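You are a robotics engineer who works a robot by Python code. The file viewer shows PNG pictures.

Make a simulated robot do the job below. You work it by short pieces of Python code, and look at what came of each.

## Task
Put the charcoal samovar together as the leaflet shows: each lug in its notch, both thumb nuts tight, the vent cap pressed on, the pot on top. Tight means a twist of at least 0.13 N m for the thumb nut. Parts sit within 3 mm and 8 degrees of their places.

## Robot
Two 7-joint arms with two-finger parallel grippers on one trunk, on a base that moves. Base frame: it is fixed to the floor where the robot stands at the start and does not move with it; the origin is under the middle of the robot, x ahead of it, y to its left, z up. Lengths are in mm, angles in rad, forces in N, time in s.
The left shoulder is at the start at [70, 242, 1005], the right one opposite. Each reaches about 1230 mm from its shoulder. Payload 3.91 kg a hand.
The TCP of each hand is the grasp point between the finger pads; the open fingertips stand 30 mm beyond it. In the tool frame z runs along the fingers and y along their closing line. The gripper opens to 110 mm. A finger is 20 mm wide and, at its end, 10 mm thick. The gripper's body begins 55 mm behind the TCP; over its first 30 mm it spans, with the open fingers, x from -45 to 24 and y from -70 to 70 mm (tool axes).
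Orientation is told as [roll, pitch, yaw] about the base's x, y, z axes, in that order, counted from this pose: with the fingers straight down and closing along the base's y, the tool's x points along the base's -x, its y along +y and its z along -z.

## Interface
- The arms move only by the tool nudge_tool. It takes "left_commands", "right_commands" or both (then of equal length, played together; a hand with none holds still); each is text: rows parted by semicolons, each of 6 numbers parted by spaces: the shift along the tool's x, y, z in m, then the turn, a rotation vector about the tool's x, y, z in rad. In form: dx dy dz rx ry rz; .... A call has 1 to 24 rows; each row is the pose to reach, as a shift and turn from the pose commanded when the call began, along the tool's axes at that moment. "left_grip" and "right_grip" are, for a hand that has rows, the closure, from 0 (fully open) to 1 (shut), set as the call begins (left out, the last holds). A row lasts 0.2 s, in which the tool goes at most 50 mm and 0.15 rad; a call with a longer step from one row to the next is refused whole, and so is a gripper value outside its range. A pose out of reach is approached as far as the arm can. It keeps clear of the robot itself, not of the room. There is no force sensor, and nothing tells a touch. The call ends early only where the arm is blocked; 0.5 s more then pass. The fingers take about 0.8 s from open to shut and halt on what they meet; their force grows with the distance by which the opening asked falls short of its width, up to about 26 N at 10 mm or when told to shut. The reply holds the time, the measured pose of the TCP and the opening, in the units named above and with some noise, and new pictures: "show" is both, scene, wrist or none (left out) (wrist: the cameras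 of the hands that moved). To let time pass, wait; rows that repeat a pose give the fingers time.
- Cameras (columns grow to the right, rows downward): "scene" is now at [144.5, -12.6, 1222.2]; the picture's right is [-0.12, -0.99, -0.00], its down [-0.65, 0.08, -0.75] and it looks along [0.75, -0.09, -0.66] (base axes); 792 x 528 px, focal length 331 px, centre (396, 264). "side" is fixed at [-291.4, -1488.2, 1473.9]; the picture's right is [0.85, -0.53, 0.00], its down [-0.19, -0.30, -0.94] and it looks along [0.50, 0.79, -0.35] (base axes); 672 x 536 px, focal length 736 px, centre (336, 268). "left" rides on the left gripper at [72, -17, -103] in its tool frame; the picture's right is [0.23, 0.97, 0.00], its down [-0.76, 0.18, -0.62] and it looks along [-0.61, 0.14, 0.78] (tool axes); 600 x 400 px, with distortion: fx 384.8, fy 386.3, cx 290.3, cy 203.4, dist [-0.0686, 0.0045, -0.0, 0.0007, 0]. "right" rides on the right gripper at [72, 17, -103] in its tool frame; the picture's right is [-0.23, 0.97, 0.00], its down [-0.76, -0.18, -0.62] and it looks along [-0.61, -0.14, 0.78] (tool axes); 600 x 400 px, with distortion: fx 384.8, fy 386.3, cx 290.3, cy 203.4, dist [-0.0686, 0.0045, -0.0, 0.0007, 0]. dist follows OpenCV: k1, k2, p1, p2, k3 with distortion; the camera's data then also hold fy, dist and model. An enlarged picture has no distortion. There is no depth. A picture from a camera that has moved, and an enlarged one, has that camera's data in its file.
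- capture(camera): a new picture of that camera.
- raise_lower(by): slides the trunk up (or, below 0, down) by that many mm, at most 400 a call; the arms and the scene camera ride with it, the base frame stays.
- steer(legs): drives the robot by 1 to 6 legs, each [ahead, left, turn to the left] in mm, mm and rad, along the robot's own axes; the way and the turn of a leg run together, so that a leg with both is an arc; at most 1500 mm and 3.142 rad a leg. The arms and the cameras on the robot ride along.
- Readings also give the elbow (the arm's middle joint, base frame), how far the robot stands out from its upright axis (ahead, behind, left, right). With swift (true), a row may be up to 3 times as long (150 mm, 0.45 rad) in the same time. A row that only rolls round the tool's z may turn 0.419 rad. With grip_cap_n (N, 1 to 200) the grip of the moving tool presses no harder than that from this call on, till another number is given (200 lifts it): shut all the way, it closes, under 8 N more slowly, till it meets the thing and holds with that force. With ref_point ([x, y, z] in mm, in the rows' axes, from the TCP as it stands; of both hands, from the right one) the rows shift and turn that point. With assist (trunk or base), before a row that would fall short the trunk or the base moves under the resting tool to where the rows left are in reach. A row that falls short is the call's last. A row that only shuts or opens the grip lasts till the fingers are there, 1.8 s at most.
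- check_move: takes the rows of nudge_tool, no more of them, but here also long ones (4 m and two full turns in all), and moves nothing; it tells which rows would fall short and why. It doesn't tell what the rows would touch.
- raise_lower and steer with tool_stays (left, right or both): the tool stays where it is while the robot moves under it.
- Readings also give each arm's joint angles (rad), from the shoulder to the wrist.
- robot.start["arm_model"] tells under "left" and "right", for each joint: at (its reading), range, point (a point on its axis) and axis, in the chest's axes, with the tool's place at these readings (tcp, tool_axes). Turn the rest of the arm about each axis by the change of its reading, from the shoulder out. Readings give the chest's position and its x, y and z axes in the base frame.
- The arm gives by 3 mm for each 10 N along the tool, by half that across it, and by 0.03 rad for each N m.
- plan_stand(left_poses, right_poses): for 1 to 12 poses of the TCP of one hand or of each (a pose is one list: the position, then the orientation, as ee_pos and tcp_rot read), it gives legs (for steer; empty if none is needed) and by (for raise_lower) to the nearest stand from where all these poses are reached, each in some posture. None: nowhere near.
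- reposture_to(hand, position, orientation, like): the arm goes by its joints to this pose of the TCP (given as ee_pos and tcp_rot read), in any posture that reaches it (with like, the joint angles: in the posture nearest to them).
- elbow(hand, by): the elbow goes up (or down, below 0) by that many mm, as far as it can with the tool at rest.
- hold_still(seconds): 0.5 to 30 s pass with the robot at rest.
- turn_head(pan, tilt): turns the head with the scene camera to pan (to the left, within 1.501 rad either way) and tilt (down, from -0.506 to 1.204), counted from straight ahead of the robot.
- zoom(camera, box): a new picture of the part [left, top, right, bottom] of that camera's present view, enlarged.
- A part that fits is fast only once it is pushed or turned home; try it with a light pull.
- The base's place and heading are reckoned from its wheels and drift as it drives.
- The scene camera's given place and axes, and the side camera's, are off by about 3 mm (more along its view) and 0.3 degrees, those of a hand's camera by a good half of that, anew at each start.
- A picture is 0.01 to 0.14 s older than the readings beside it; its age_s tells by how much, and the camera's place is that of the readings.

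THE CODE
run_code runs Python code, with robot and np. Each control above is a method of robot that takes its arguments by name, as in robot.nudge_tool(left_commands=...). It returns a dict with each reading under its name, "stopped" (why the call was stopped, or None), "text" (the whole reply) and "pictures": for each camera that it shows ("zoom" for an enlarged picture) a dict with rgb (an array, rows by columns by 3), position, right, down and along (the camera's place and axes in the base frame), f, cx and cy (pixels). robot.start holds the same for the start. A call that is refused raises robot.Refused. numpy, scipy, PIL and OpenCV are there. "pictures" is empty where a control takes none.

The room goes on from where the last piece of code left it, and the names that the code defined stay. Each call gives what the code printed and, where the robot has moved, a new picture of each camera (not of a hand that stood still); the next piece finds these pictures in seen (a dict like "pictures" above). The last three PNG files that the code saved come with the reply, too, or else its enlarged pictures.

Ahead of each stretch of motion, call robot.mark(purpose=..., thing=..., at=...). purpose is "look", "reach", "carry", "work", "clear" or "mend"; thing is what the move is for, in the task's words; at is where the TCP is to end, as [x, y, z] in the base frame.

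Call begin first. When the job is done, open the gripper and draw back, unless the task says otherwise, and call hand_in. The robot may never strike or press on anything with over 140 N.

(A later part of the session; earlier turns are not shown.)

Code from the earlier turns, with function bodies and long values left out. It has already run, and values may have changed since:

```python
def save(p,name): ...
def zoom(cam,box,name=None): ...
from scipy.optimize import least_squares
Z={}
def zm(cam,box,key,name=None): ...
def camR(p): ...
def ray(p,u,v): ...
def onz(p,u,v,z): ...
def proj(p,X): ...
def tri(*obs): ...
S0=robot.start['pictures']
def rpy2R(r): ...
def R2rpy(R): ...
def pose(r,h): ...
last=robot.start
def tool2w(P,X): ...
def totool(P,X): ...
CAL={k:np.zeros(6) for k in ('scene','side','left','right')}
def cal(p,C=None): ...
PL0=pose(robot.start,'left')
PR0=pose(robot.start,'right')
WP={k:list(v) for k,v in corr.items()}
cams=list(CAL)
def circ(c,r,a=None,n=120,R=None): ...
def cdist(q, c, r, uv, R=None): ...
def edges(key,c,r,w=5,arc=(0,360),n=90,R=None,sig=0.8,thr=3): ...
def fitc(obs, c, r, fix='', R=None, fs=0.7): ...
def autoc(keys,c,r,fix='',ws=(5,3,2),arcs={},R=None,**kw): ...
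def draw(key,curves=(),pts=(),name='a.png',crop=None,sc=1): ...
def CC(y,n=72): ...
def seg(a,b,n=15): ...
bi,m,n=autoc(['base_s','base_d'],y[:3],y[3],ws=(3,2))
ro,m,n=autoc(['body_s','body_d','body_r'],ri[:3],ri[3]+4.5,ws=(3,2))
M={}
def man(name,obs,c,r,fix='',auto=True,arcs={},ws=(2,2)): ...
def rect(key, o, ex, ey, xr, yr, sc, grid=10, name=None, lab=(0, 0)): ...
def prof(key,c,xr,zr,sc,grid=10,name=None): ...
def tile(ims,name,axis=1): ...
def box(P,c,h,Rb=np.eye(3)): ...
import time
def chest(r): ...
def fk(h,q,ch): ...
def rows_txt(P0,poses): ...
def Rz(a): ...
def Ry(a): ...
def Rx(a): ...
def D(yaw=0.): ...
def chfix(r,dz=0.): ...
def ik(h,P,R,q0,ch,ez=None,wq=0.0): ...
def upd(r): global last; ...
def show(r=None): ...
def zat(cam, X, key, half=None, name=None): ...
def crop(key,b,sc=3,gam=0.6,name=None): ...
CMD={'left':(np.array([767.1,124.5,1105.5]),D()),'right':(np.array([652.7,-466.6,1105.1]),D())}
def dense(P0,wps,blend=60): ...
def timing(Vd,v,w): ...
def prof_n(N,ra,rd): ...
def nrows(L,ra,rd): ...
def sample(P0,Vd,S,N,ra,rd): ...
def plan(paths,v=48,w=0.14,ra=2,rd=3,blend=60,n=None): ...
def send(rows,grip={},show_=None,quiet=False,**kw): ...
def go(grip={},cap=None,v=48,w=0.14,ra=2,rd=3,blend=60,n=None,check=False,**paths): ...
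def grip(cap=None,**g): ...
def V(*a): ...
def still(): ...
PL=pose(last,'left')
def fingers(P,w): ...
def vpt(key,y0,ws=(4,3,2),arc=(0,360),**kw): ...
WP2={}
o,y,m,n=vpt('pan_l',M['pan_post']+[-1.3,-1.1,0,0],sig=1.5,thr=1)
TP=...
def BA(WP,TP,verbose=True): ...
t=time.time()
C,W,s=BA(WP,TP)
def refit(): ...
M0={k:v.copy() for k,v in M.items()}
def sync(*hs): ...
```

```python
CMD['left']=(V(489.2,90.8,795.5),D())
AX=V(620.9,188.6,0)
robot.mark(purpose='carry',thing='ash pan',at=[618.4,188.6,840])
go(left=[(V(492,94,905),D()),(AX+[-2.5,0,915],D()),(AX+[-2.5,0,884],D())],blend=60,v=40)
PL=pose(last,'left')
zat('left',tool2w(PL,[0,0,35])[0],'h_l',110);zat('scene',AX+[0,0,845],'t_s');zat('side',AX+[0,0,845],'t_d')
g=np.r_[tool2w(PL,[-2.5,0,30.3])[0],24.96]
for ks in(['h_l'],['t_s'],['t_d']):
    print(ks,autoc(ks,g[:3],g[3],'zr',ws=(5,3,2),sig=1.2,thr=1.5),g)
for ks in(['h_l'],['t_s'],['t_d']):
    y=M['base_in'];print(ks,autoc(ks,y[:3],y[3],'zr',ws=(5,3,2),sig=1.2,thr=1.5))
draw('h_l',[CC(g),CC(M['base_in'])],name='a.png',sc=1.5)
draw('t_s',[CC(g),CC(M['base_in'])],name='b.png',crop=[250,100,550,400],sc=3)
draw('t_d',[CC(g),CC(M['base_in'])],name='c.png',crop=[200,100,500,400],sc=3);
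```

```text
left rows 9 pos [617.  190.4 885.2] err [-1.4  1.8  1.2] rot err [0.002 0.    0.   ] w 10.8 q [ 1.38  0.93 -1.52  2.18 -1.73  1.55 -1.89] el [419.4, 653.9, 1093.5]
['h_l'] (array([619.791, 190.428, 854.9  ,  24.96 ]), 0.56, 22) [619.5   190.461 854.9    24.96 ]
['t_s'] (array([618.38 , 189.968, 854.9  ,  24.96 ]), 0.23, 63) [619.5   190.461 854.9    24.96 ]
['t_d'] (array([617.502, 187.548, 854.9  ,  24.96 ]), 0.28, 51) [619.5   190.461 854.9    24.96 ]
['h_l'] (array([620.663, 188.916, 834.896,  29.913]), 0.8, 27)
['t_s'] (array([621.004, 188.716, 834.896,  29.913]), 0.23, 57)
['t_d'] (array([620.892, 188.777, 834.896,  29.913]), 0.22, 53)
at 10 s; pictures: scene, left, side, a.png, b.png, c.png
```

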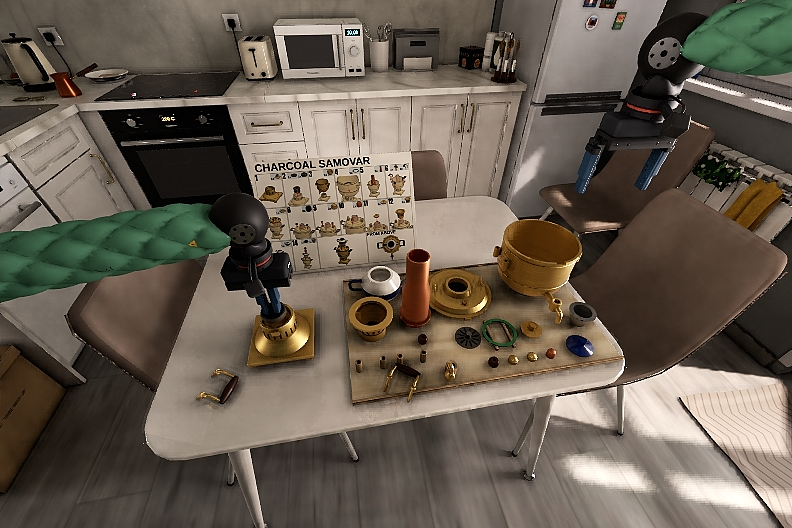

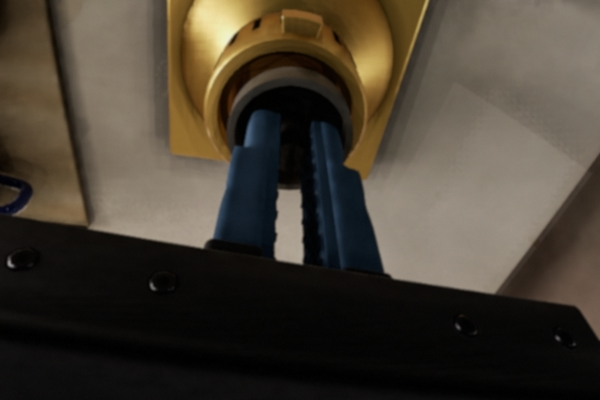

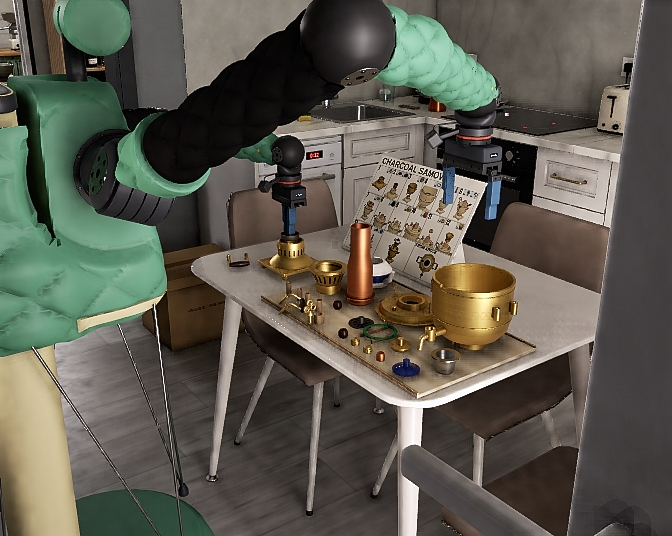

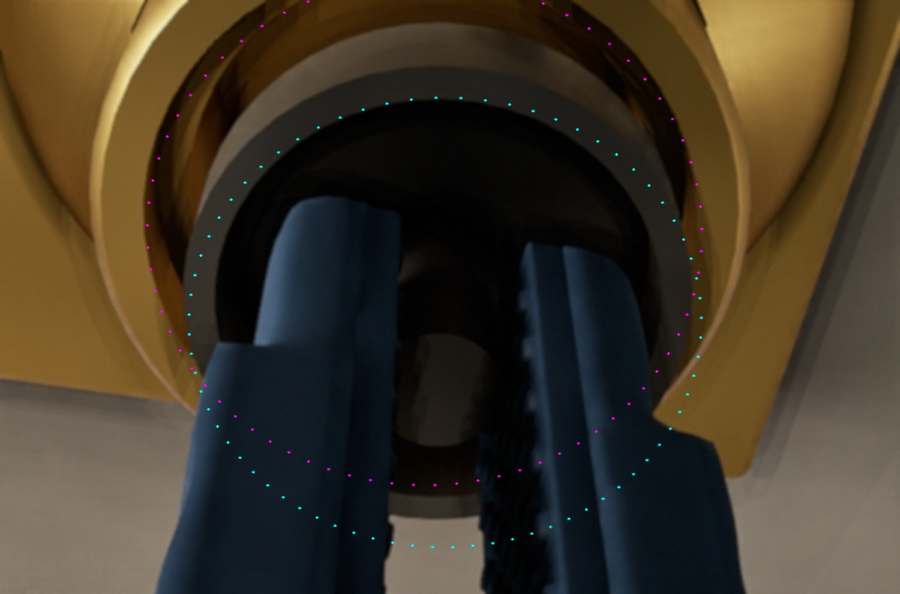

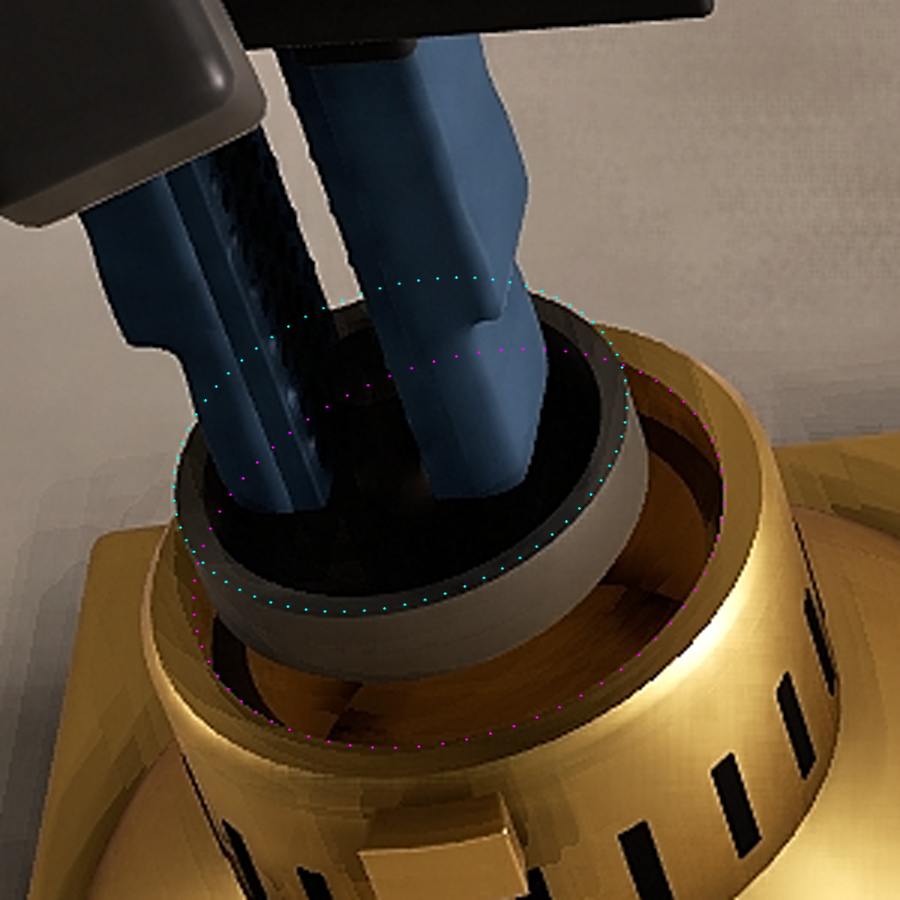

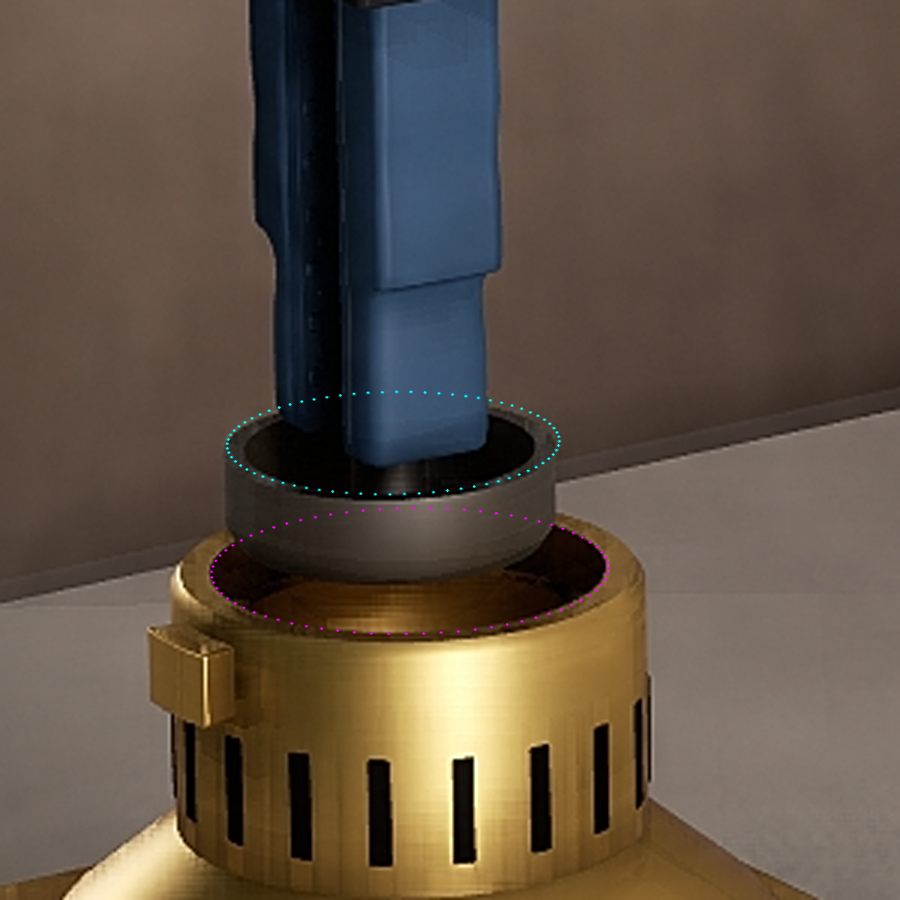

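```python
g2,m,n=autoc(['h_l','t_s','t_d'],[618.3,190,853.8],24.96,'r',ws=(8,4,2),sig=1.2,thr=1.5); print(g2,m,n)
gi,m,n=autoc(['h_l','t_s','t_d'],g2[:3],22,'',ws=(4,3,2),sig=1.2,thr=1.5); print(gi,m,n)
print(autoc(['t_s','t_d'],g2[:3],22,'',ws=(4,3,2),sig=1.2,thr=1.5))
print(last['text']); print(Z['h_l']['position'],Z['t_s']['position'])
F=fingers(PL,last['left_gripper_width'])
tile([draw('h_l',[CC(g2),CC(gi)],name=None),draw('t_s',[CC(g2),CC(gi),F],name=None,crop=[290,150,490,350],sc=3),draw('t_d',[CC(g2),CC(gi),F],name=None,crop=[240,150,440,350],sc=3)],'a.png');
```

```text
[619.26  190.311 853.914  24.96 ] 0.21 125
[619.46  190.474 853.712  21.988] 0.32 146
(array([619.181, 190.353, 853.868,  21.93 ]), 0.23, 115)
clock: 10.4
left_ee_pos: [617.0, 190.4, 885.2]
left_tcp_rot: [0.002, 0.0, 0.0]
left_gripper_width: 10.8
left_joint angles: [1.382, 0.929, -1.52, 2.182, -1.728, 1.552, -1.888]
left_elbow: [419.4, 653.9, 1093.5]
right_ee_pos: [652.9, -466.6, 1105.4]
right_tcp_rot: [0.001, 0.001, 0.001]
right_gripper_width: 110.1
right_joint angles: [-0.384, 2.131, 0.347, 1.984, 2.018, -1.286, 0.557]
right_elbow: [213.9, -695.2, 1424.0]
left joints allow a turn about the tool's z of: [1.047, -4.887]
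trunk travel left (down, up): [-600.0, 340.0]
robot x, y, heading: [3.2, 0.1, -0.004]
stands out: [715.0, 270.0, 732.0, 795.0]
chest position: [9.4, -1.0, 1157.6]
chest axes: [[1.0, 0.0001, -0.0077], [-0.0001, 1.0, 0.0011], [0.0077, -0.0011, 1.0]]
head pan, tilt: [-0.122, 0.71]
[543.6 173.  987.2] [ 144.6  -11.8 1376.4]
at 10 s; pictures: a.png
```

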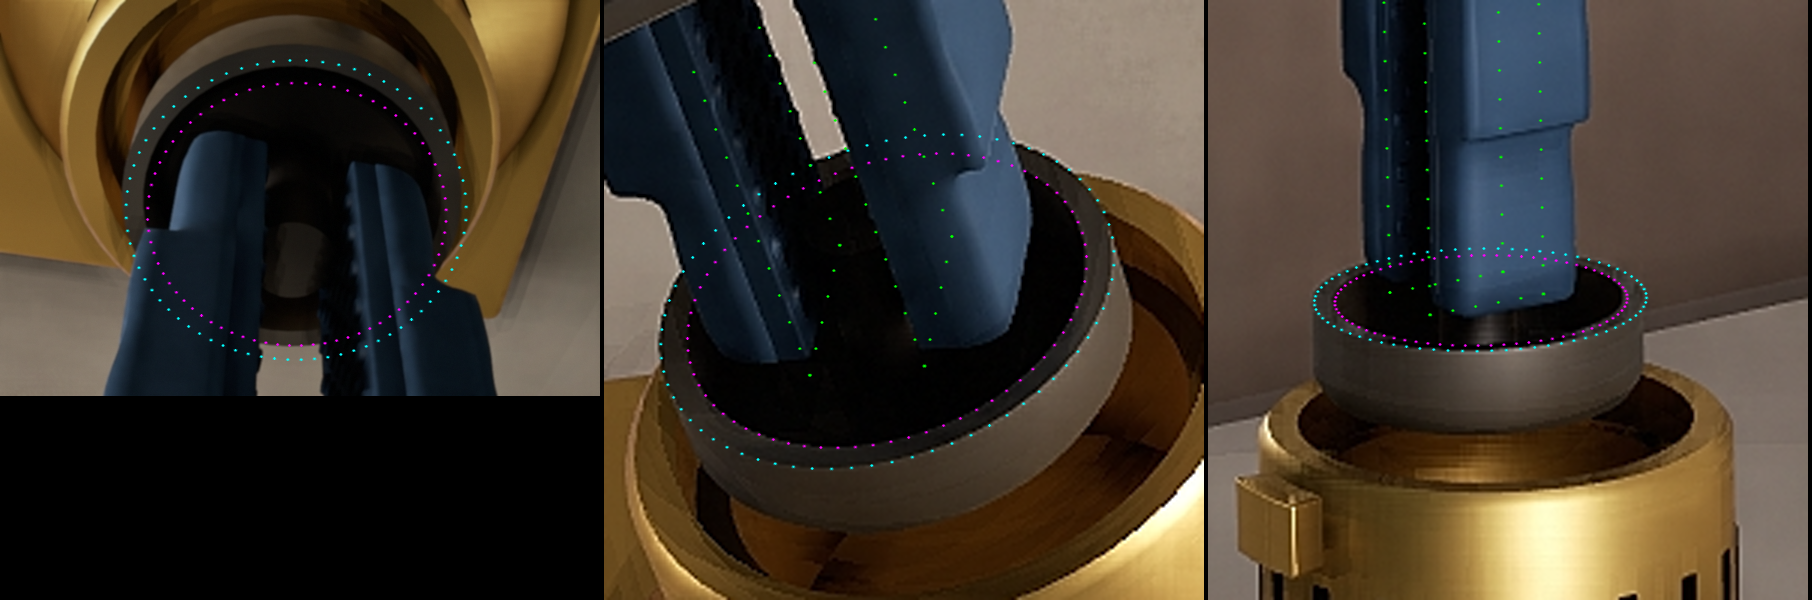

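```python
def orth(R):
    U,_,Vt=np.linalg.svd(R); return U@Vt
MOUNT={}
for h,P in(('left',PL0),('right',PR0)):
    MOUNT[h]=(totool(P,S0[h]['position'])[0],P[1].T@orth(camR(S0[h])))
print(MOUNT)
def tcp_of(p):
    t,Rm=MOUNT[p['cam']]; R=orth(camR(p))@Rm.T; return np.array(p['position'])-R@t,R
def now(h):
    p=robot.capture(camera=h)['pictures'][h]; p['cam']=h; return tcp_of(p)
for i in range(3):
    P=now('left'); print(P[0],R2rpy(P[1]))
P=tcp_of(Z['h_l']);print('h_l',P[0],R2rpy(P[1]))
P=tcp_of(Z['pan_l']);print('pan_l',P[0],R2rpy(P[1]))
zat('left',tool2w(PL,[0,0,35])[0],'h_l',130);zat('scene',AX+[0,0,845],'t_s');zat('side',AX+[0,0,845],'t_d')
print(autoc(['t_s','t_d'],g2[:3],22,'',ws=(4,3,2),sig=1.2,thr=1.5))
gh=autoc(['h_l'],g2[:3]+[-2.5,-0.5,0],22,'zr',ws=(6,3,2),sig=1.2,thr=1.);print(gh)
print(autoc(['h_l'],M['base_in'][:3]+[-1,-0.5,0],29.9,'zr',ws=(6,3,2),sig=1.2,thr=1.))
draw('h_l',[CC(gh[0]),CC(M['base_in'])],name='a.png',sc=1.5);
```

```text
{'left': (array([  72.9  ,  -15.995, -102.632]), array([[ 0.228, -0.762, -0.606],
       [ 0.974,  0.178,  0.142],
       [-0.   , -0.622,  0.783]])), 'right': (array([  72.882,   15.176, -102.958]), array([[-0.228, -0.762, -0.606],
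       [ 0.974, -0.179, -0.14 ],
       [-0.002, -0.622,  0.783]]))}
[616.677 189.225 884.73 ] [ 0.003 -0.001 -0.001]
[616.677 189.225 884.73 ] [ 0.003 -0.001 -0.001]
[616.677 189.225 884.73 ] [ 0.003 -0.001 -0.001]
h_l [616.677 189.225 884.73 ] [ 0.003 -0.001 -0.001]
pan_l [489.762  92.605 826.127] [ 0.001 -0.003 -0.001]
(array([619.17 , 190.349, 853.891,  21.932]), 0.2, 116)
(array([617.469, 189.251, 853.914,  22.   ]), 0.46, 44)
(array([619.384, 187.938, 834.896,  29.9  ]), 0.63, 54)
at 10 s; pictures: a.png
```

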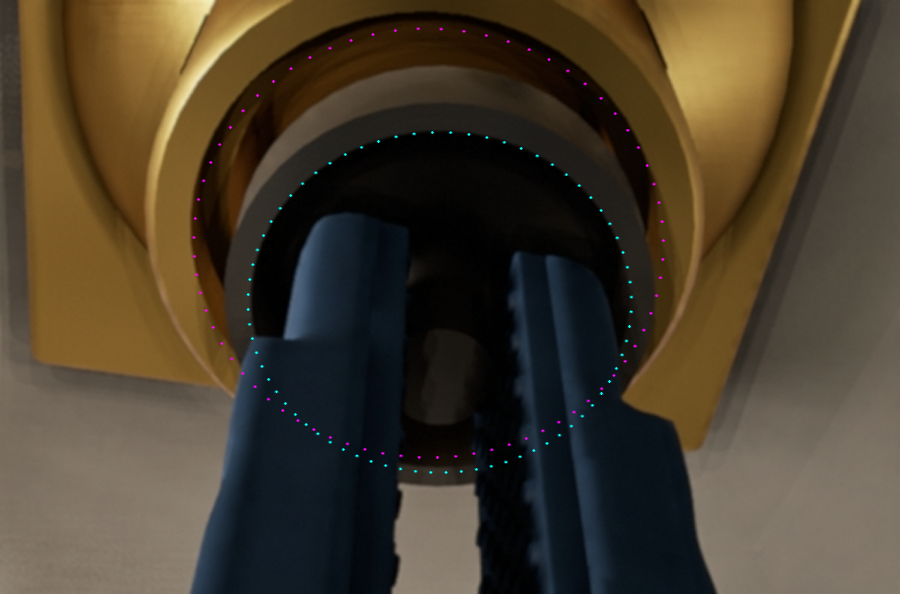

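```python
def rel(h,d,R=None,**kw):
    return go(**{h:[(CMD[h][0]+np.array(d,float),CMD[h][1] if R is None else R@CMD[h][1])]},**kw)
rel('left',[1.8,-1.5,-11],v=8)
print(now('left')[0])
zat('left',tool2w(pose(last,'left'),[0,0,35])[0],'h_l',130);zat('scene',AX+[0,0,845],'t_s');zat('side',AX+[0,0,845],'t_d')
g2=autoc(['t_s','t_d'],[620.9,188.8,843],21.93,'r',ws=(5,3,2),sig=1.2,thr=1.5);print(g2)
gh=autoc(['h_l'],g2[0][:3]+[-1.6,-0.9,0],22,'zr',ws=(6,3,2),sig=1.2,thr=1.);print(gh)
bh=autoc(['h_l'],M['base_in'][:3]+[-1.6,-0.9,0],29.9,'zr',ws=(6,3,2),sig=1.2,thr=1.);print(bh)
tile([draw('h_l',[CC(gh[0]),CC(bh[0])],name=None),draw('t_s',[CC(g2[0])],name=None,crop=[290,170,490,370],sc=3),draw('t_d',[CC(g2[0])],name=None,crop=[240,170,440,370],sc=3)],'a.png');
```

```text
left rows 4 pos [619.1 187.3 872.9] err [-1.1  0.2 -0.1] rot err [0.002 0.    0.   ] w 10.8 q [ 1.37  0.92 -1.53  2.17 -1.75  1.54 -1.89] el [417.6, 651.8, 1085.1]
[619.42  188.973 873.765]
(array([620.684, 188.436, 841.501,  21.93 ]), 0.21, 120)
(array([618.693, 186.78 , 841.501,  22.   ]), 0.52, 27)
(array([618.743, 187.702, 834.896,  29.9  ]), 0.53, 13)
at 12 s; pictures: scene, left, side, a.png
```

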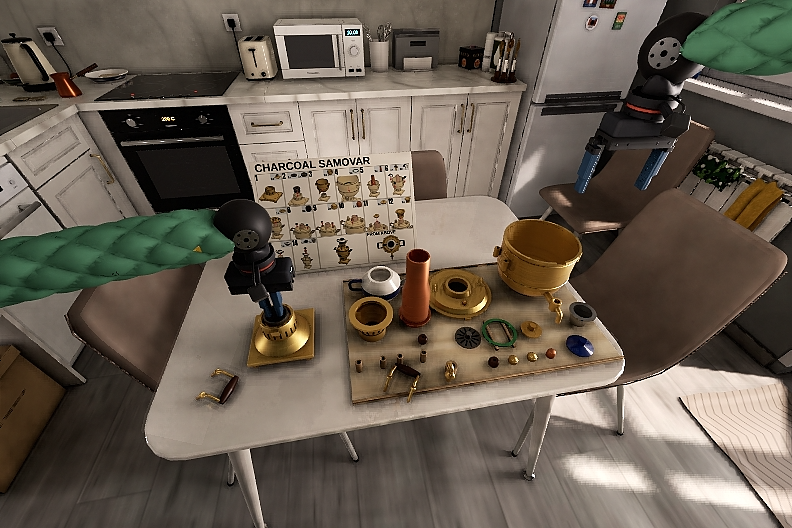

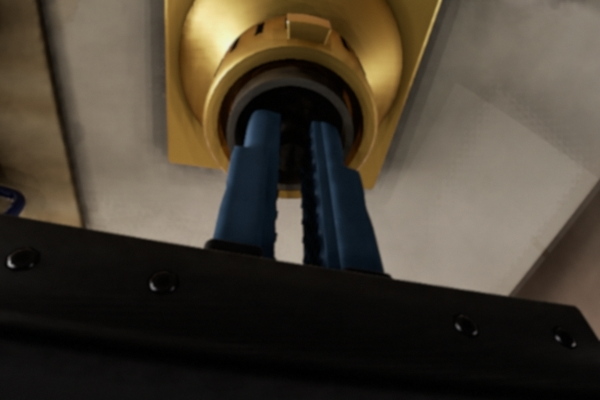

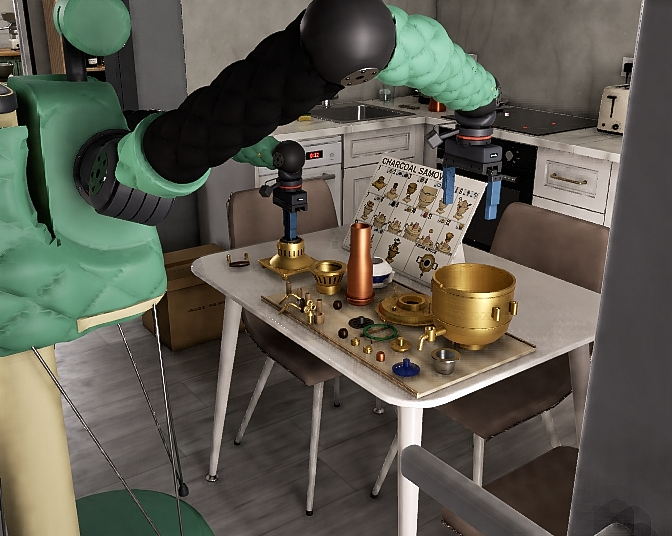

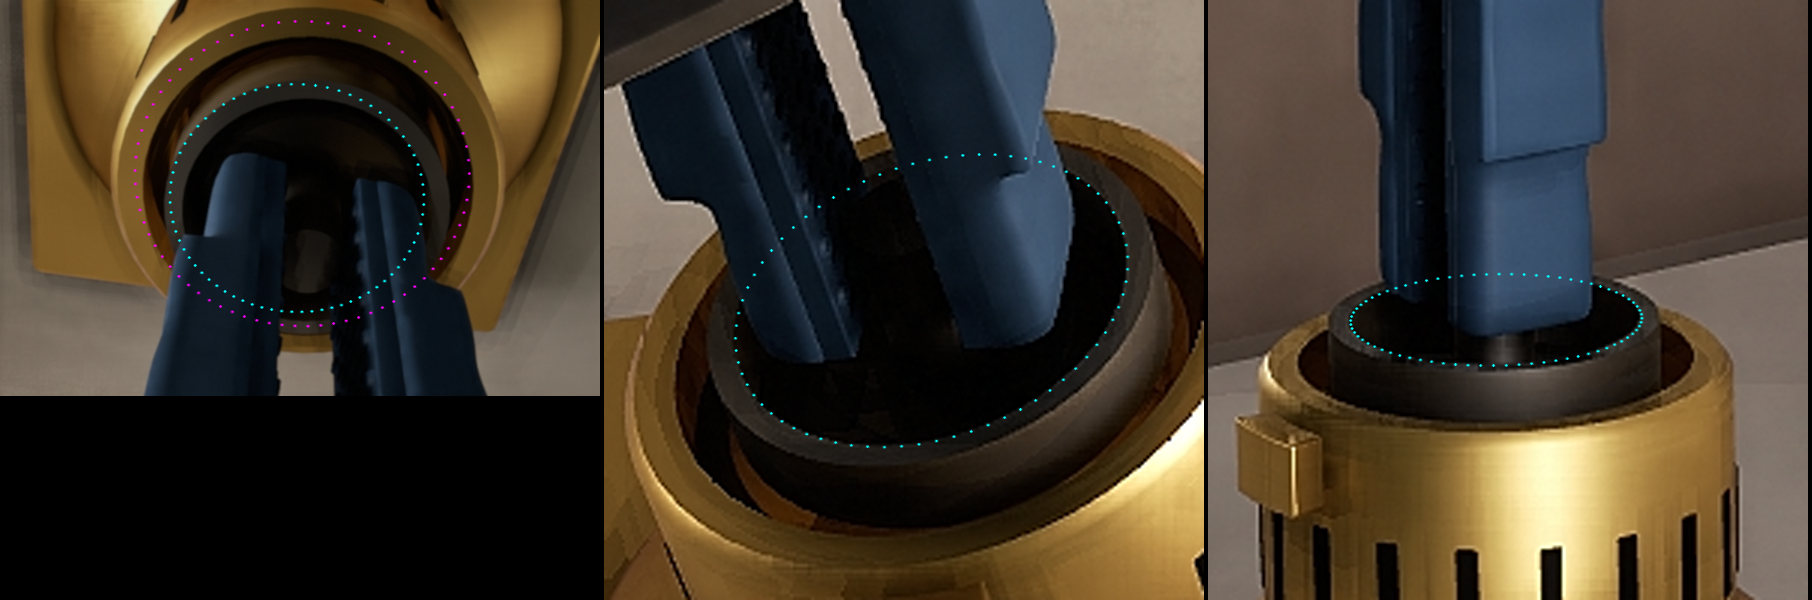

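```python
rel('left',[0.3,0.3,-33.5],v=10)
zat('scene',AX+[0,0,830],'t_s');zat('side',AX+[0,0,845],'t_d')
print(autoc(['t_s','t_d'],M['base_in'][:3],29.9,'r',ws=(3,2)))
tile([crop('t_s',[270,150,510,390],3),crop('t_d',[220,130,460,370],3)],'a.png');
```

```text
left rows 6 pos [618.1 187.8 840.7] err [-2.4  0.4  1.2] rot err [0.002 0.    0.   ] w 10.8 q [ 1.33  0.92 -1.55  2.16 -1.8   1.51 -1.89] el [419.5, 645.9, 1075.2]
(array([620.942, 188.68 , 834.943,  29.9  ]), 0.22, 133)
at 13 s; pictures: scene, left, side, a.png
```

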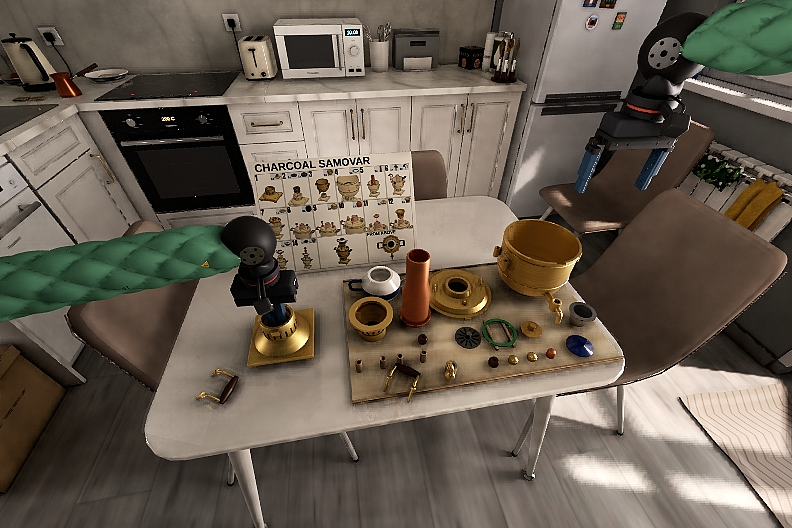

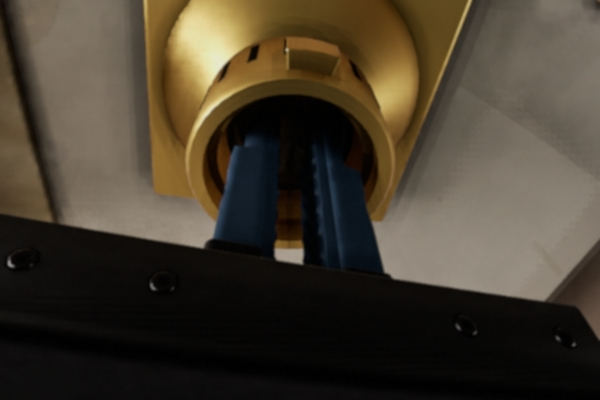

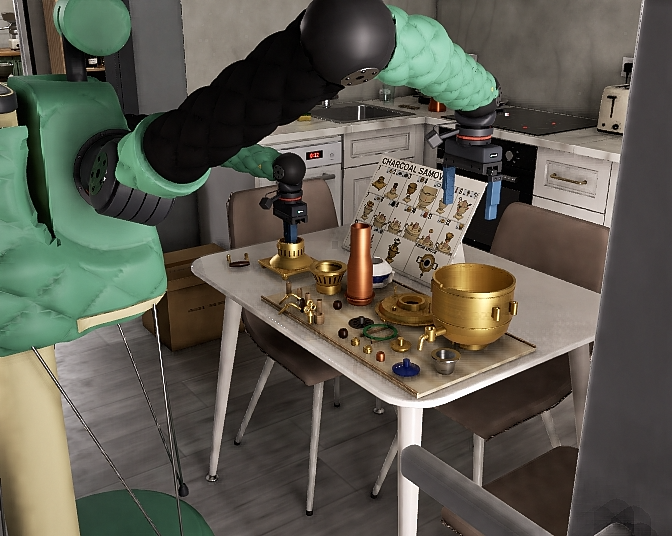

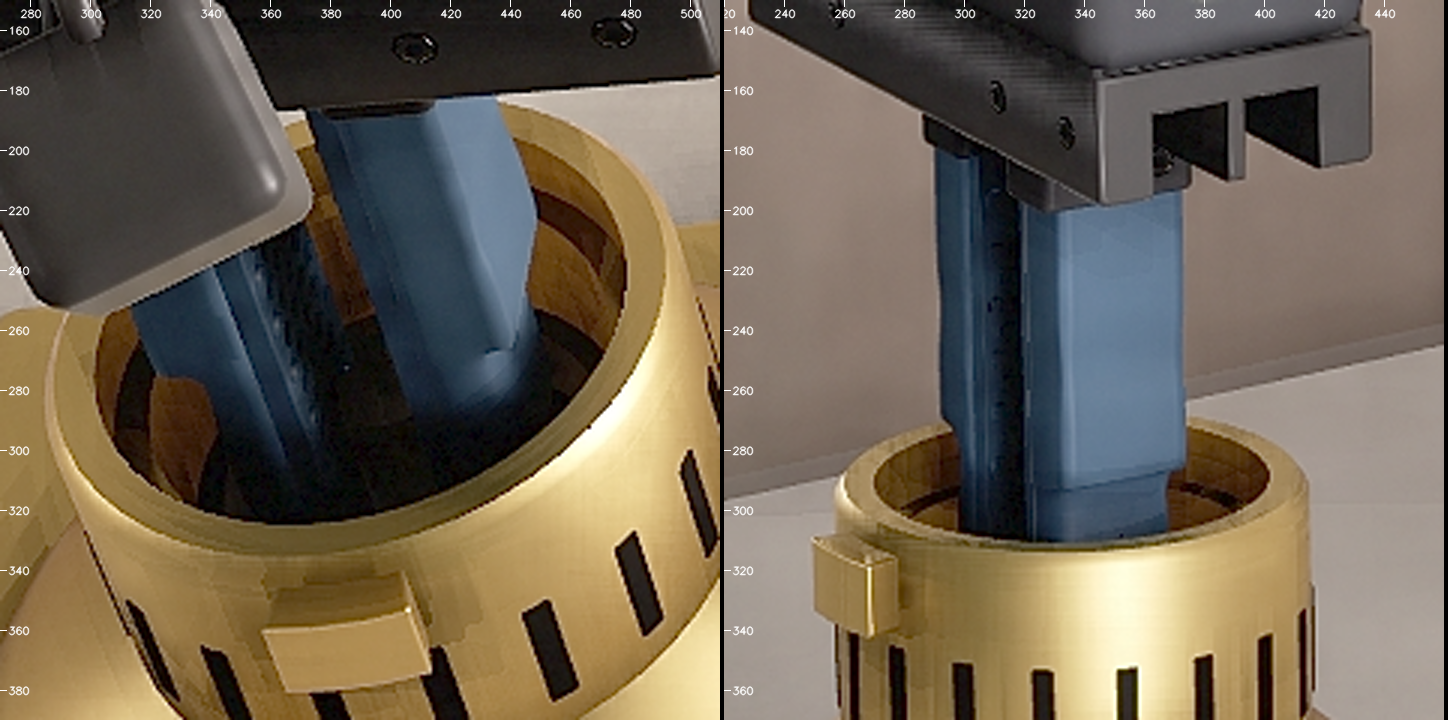

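```python
robot.mark(purpose='clear',thing='ash pan',at=[610,380,1010])
grip(left=19)
c=CMD['left'][0]
go(left=[(c+[0,0,110],D()),(V(610,380,1010),D())],blend=60)
robot.mark(purpose='reach',thing='grate',at=[575,-222.7,794])
upd(robot.reposture_to(hand='right',position=[575,-235,1050],orientation=[0,0,0],like=[1.98,1.01,-1.83,2.28,1.78,-1.5,1.24])); show()
CMD['right']=(V(575,-235,1050),D())
zat('scene',AX+[0,0,830],'t_s'); crop('t_s',[270,150,510,390],3,0.45,'a.png');
```

```text
left rows 1 pos [618.9 189.8 841.1] err [-1.6  2.4  1.6] rot err [ 0.002  0.002 -0.   ] w 18.7 q [ 1.33  0.92 -1.55  2.16 -1.8   1.51 -1.9 ] el [417.2, 651.1, 1072.3]
left rows 9 pos [ 608.   379.9 1010.5] err [-2.  -0.1  0.5] rot err [ 0.002  0.002 -0.   ] w 18.7 q [ 1.52  1.27 -1.41  2.18 -1.52  1.67 -2.23] el [263.4, 747.9, 1152.1]
left [607.7, 382.0, 1009.6] [0.002, 0.002, 0.0] w 18.7 q [ 1.52  1.27 -1.42  2.18 -1.53  1.66 -2.24] el [264.2, 750.1, 1156.6]
right [575.0, -234.3, 1049.7] [0.001, -0.001, 0.0] w 110.1 q [ 1.92  1.04 -1.77  2.28  1.76 -1.53  1.22] el [354.6, -694.6, 1255.4]
t 26.7 chest [7.8, 0.7, 1159.6] [3.2, 0.1, -0.004]
at 27 s; pictures: scene, right, left, side, a.png
```

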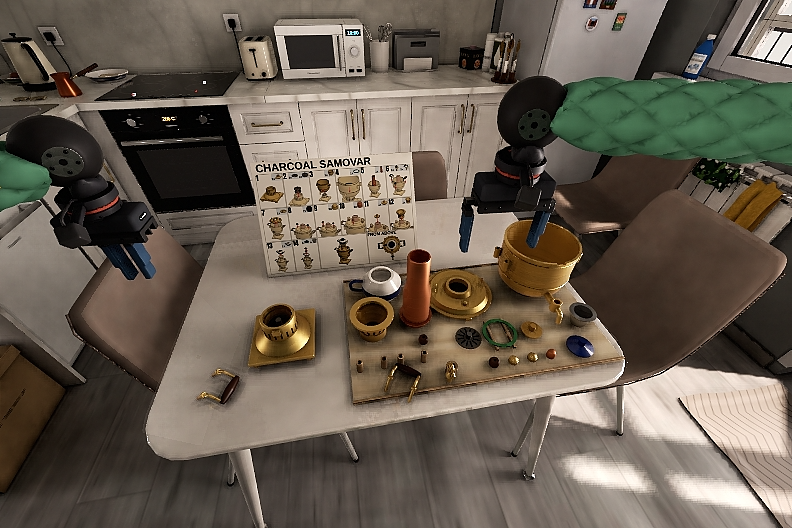

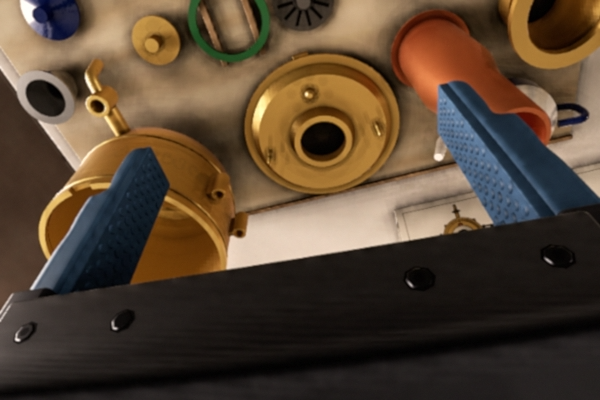

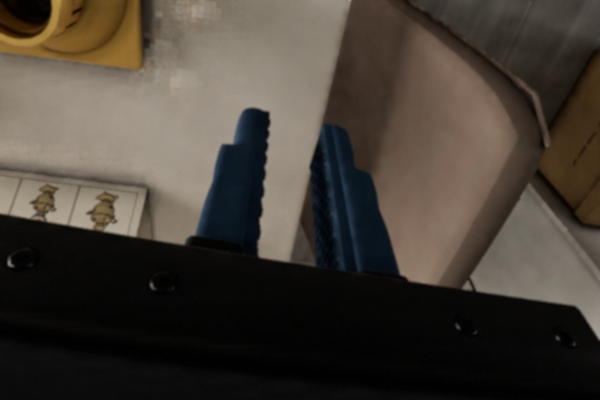

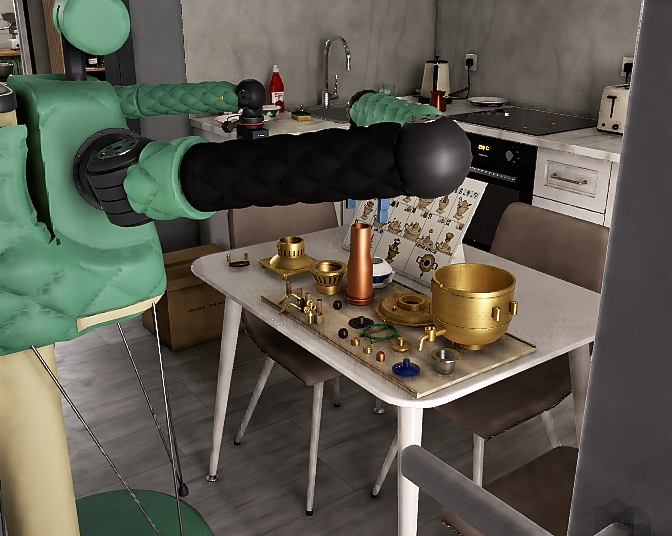

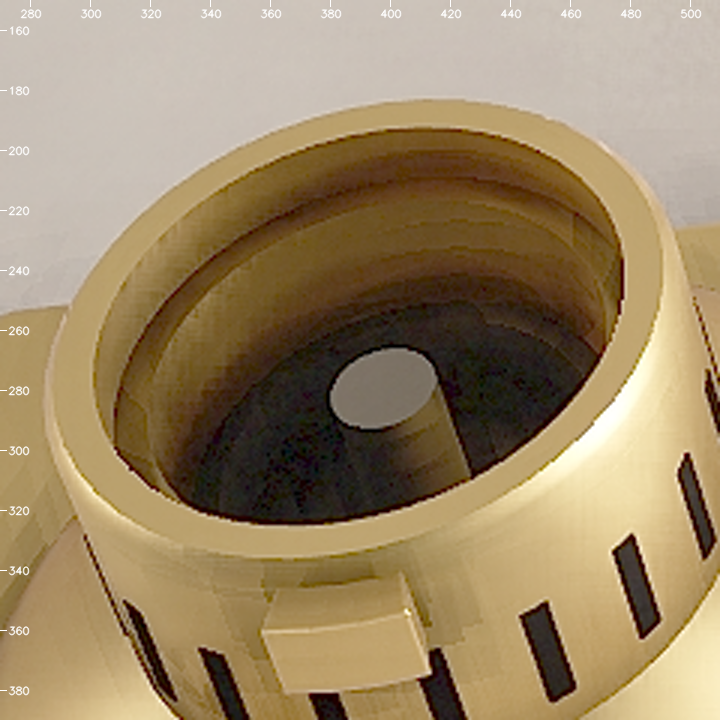

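```python
print('pan post',autoc(['t_s'],AX+[0,0,822],6,'xr',ws=(5,3,2)))
zat('right',[712,-231,780],'lid_r',120); zat('right',[735,-60,800],'pot_r',120); zat('right',[607,-427,820],'tap_r',70)
robot.mark(purpose='reach',thing='grate',at=[575,-222.7,794])
go(right=[(V(575,-222.7,900),D()),(V(575,-222.7,815),D())],grip={'right':32},check=True)
def gview(h,X,half=120):
    zat(h,X,'h',half);zat('scene',X,'t_s');zat('side',X,'t_d')
def three(curves,X,name='a.png',hw=100,sc=3,hc=None):
    ims=[draw('h',hc if hc is not None else curves,name=None,sc=1.5 if hw*2*sc>=594 else 1)]
    for k in('t_s','t_d'):
        u,v=proj(cal(Z[k]),X)[0].astype(int); H,Wd=Z[k]['rgb'].shape[:2]; u=np.clip(u,hw,Wd-hw); v=np.clip(v,hw,H-hw)
        ims.append(draw(k,curves,name=None,crop=[u-hw,v-hw,u+hw,v+hw],sc=sc))
    tile([ims[0],tile(ims[1:],None)],name,0)
gview('right',V(575,-222.7,785))
print(autoc(['h'],M['grate_post'][:3],6,'zr',ws=(12,4,2),sig=1.2,thr=1), tcp_of(Z['h'])[0])
three([CC(M['grate_post'],30),CC(M['grate_out']),fingers(CMD['right'],last['right_gripper_width'])],V(575,-222.7,785))
```

```text
pan post (array([620.9  , 188.886, 822.781,   6.   ]), 0.01, 90)
right rows 8 pos [ 575.5 -222.   815.5] err [0.5 0.7 0.5] rot err [-0.002  0.005 -0.003] w 31.6 q [ 1.63  0.98 -1.96  2.25  1.37 -1.28  1.3 ] el [402.1, -672.6, 1161.4]
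(array([ 572.968, -220.882,  776.134,    6.   ]), 0.48, 86) [ 574.877 -220.396  814.25 ]
at 29 s; pictures: scene, right, side, a.png
```

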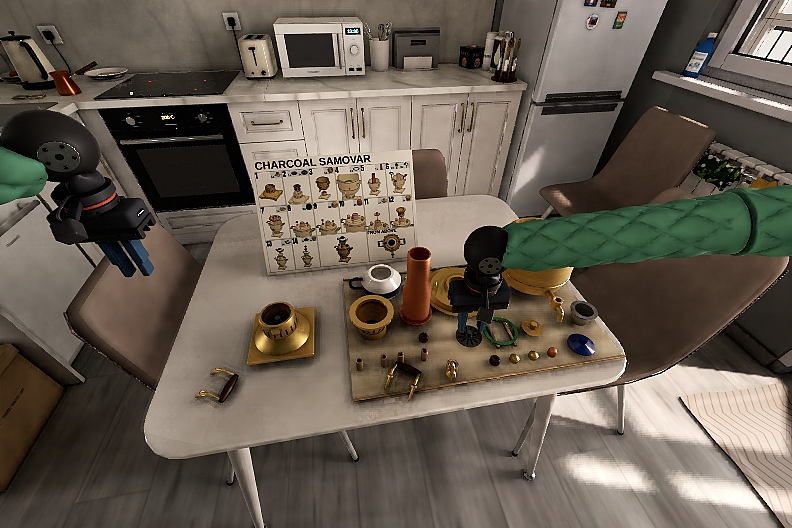

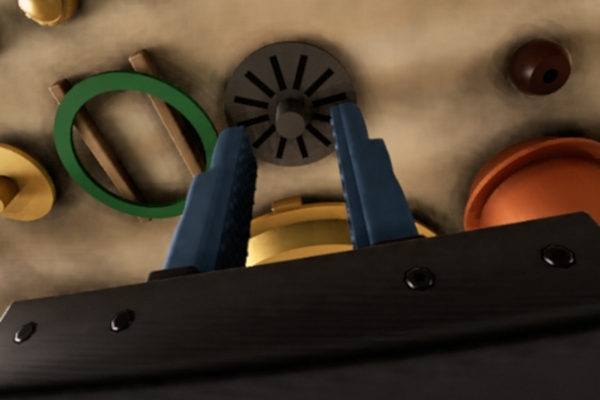

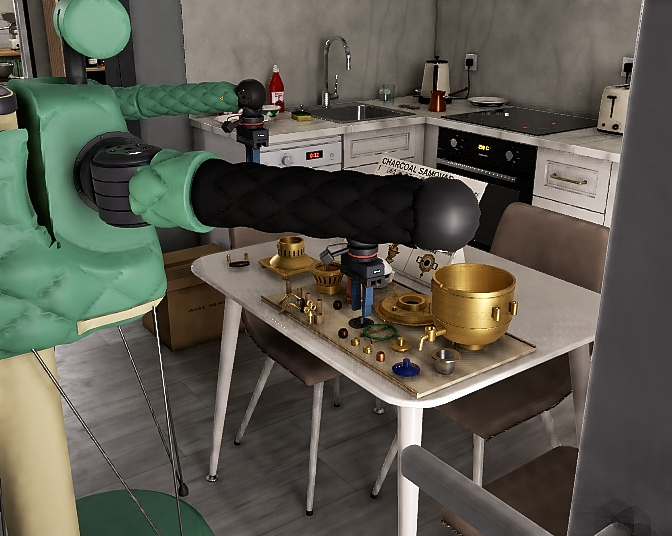

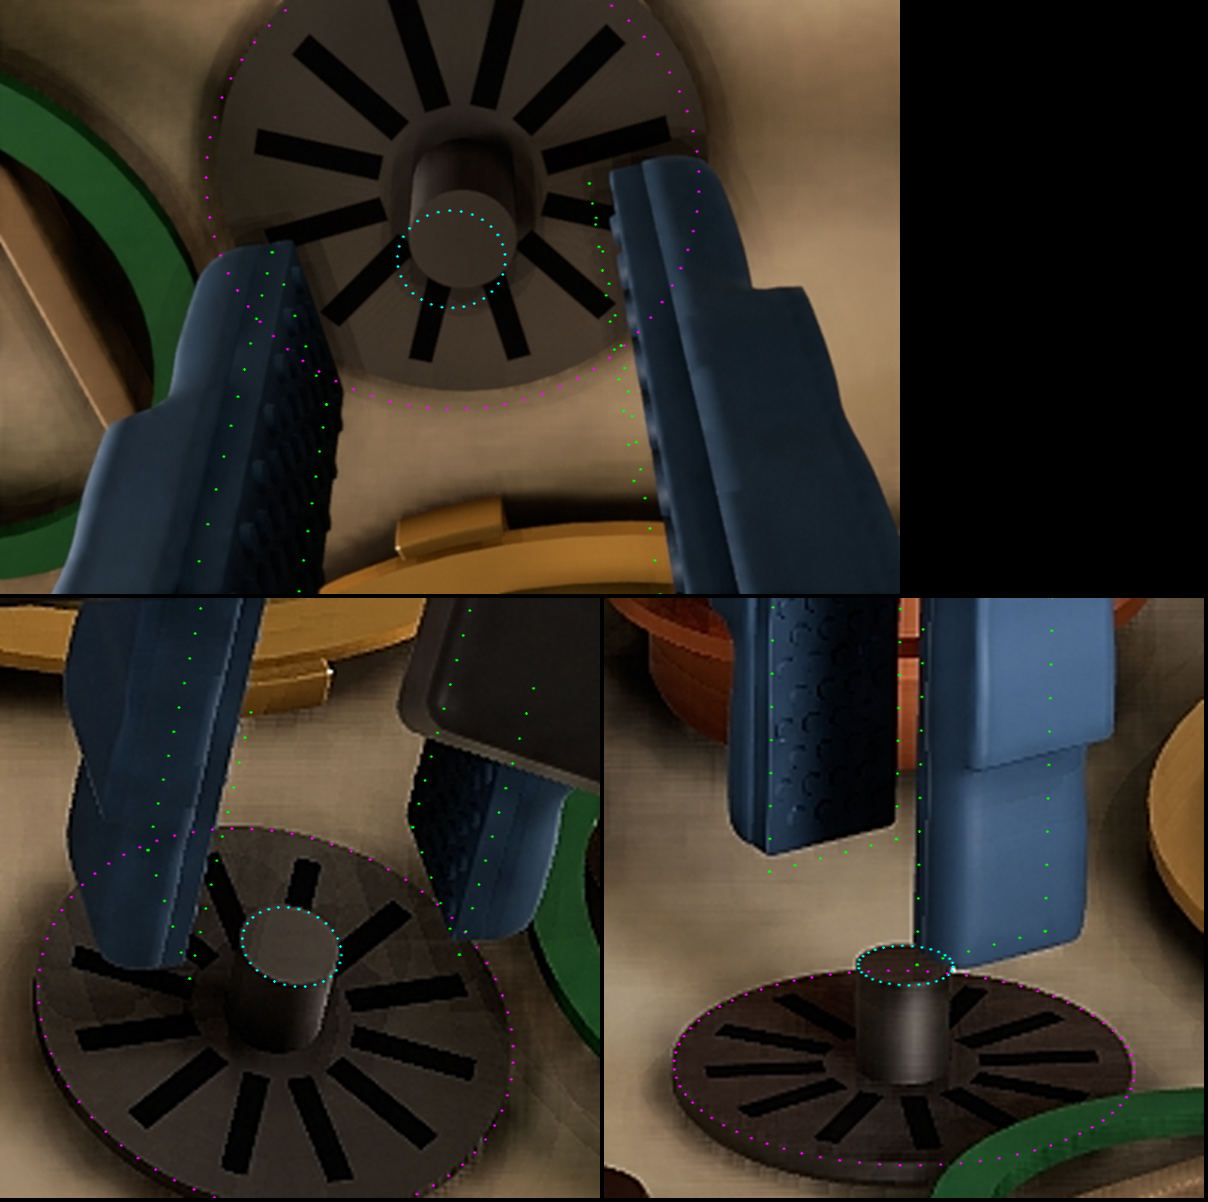

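```python
def hfix(key,P):
    p=Z[key]; t,Rm=MOUNT[p['cam']]
    p['position']=P[0]+P[1]@t; p['right'],p['down'],p['along']=(P[1]@Rm).T
OFF={'right':V(0,0.6,1.7),'left':V(0,1.5,1.2)}
def HP(h): return CMD[h][0]+OFF[h],CMD[h][1]
def gview(h,X,half=120):
    zat(h,X,'h',half);hfix('h',HP(h));zat('scene',X,'t_s');zat('side',X,'t_d')
hfix('h',HP('right'))
print(autoc(['h'],M['grate_post'][:3],6,'zr',ws=(12,4,2),sig=1.2,thr=1),M['grate_post'])
print(autoc(['h'],M['grate_out'][:3],29.15,'zr',ws=(10,4,2),sig=1.2,thr=1),M['grate_out'])
three([CC(M['grate_post'],30),CC(M['grate_out']),fingers(HP('right'),last['right_gripper_width'])],V(575,-222.7,785))
```

```text
(array([ 574.451, -222.741,  776.134,    6.   ]), 0.26, 87) [ 575.002 -222.733  776.134    6.001]
(array([ 574.559, -222.74 ,  762.115,   29.15 ]), 0.31, 44) [ 575.016 -222.756  762.115   29.147]
at 29 s; pictures: a.png
```

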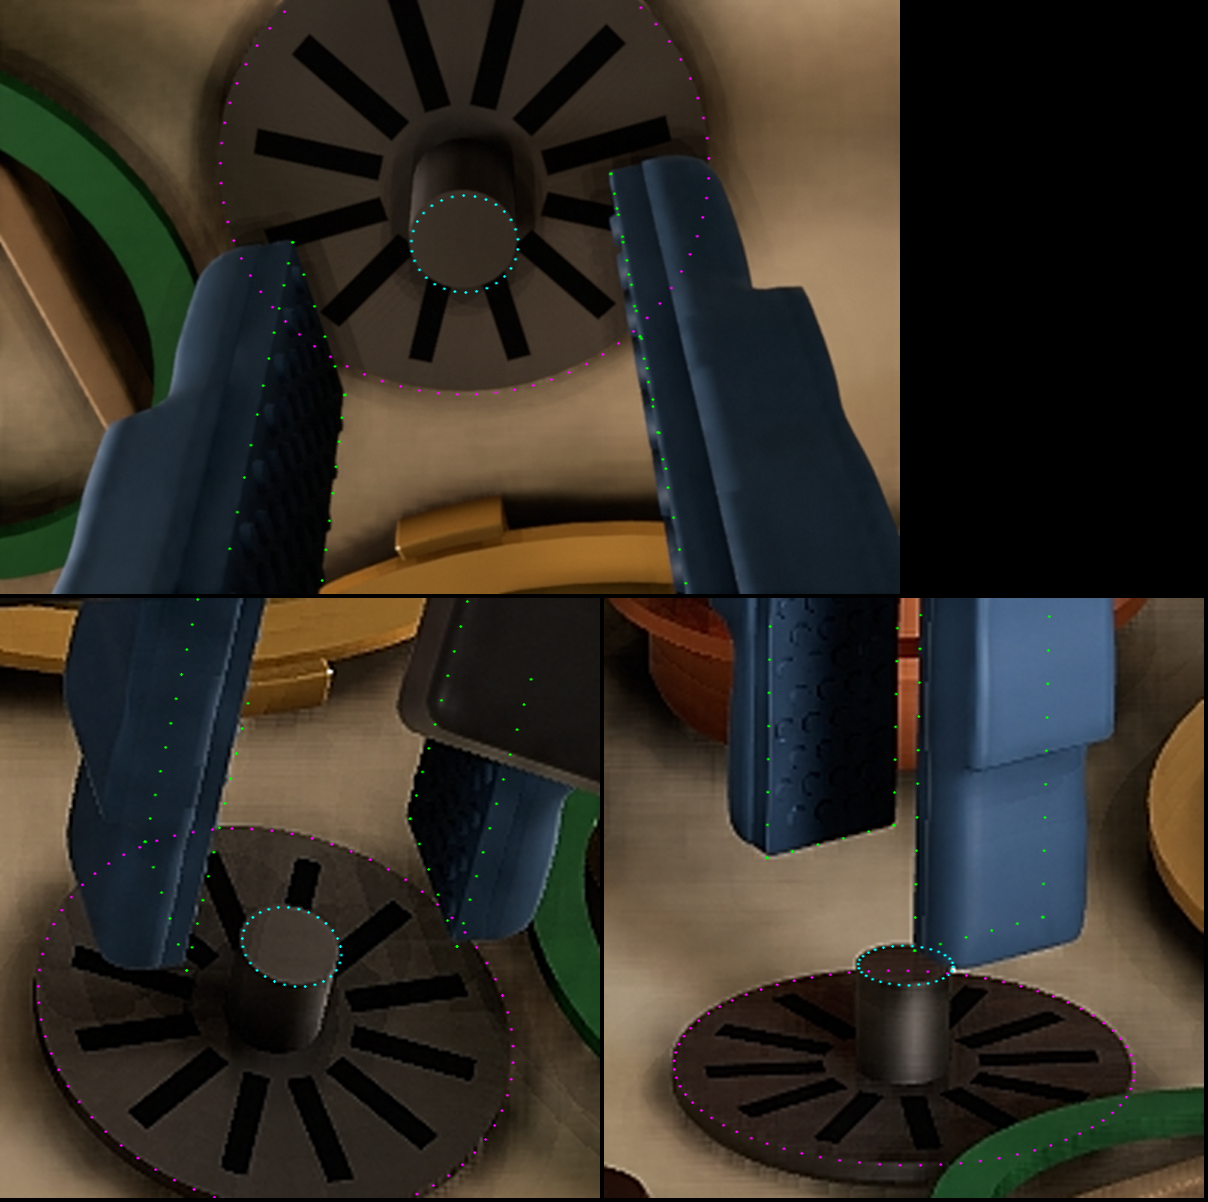

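```python
def shift(h,d): CMD[h]=(CMD[h][0]+np.array(d,float),CMD[h][1])
shift('right',[0.3,0.6,1.7]); shift('left',[-0.5,1.2,1.0]); OFF={'right':V(0,0,0),'left':V(0,0,0)}
AX=V(620.95,188.7,0)
go(right=[(V(575,-222.75,794),D())],v=16)
grip(right=0)
robot.mark(purpose='carry',thing='grate',at=[621,188.7,863])
go(right=[(V(572,-222,890),D()),(V(540,-110,905),D()),(AX+[0,0,915],D()),(AX+[0,0,876],D())],check=True)
gview('right',AX+[0,0,845])
print('post',autoc(['t_s','t_d'],AX+[0,0,844],29.15,'r',ws=(6,3,2),sig=1.2,thr=1.5))
print('base',autoc(['t_s','t_d'],M['base_in'][:3],29.9,'r',ws=(3,2)))
three([circ(AX+[0,0,844.1],29.15),CC(M['base_in']),fingers(HP('right'),last['right_gripper_width'])],AX+[0,0,845],hw=120,sc=2.5)
```

```text
right rows 4 pos [ 574.4 -223.3  791.9] err [-0.6 -0.6 -2.1] rot err [-0.002  0.005 -0.003] w 31.6 q [ 1.59  0.97 -1.98  2.23  1.33 -1.26  1.3 ] el [403.0, -669.1, 1148.3]
right rows 1 pos [ 574.3 -223.5  791.9] err [-0.7 -0.8 -2.1] rot err [-0.002  0.007 -0.003] w 11.0 q [ 1.59  0.97 -1.98  2.23  1.33 -1.26  1.3 ] el [403.0, -669.1, 1148.3]
right rows 14 pos [621.  188.2 875. ] err [ 0.  -0.5 -1. ] rot err [-0.002  0.005 -0.003] w 10.7 q [ 1.62  0.18 -1.78  1.83  1.56 -1.36  1.64] el [605.8, -304.4, 1177.5]
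post (array([621.909, 188.573, 844.46 ,  29.15 ]), 0.26, 133)
base (array([620.98 , 188.827, 834.88 ,  29.9  ]), 0.2, 123)
at 34 s; pictures: scene, right, side, a.png
```

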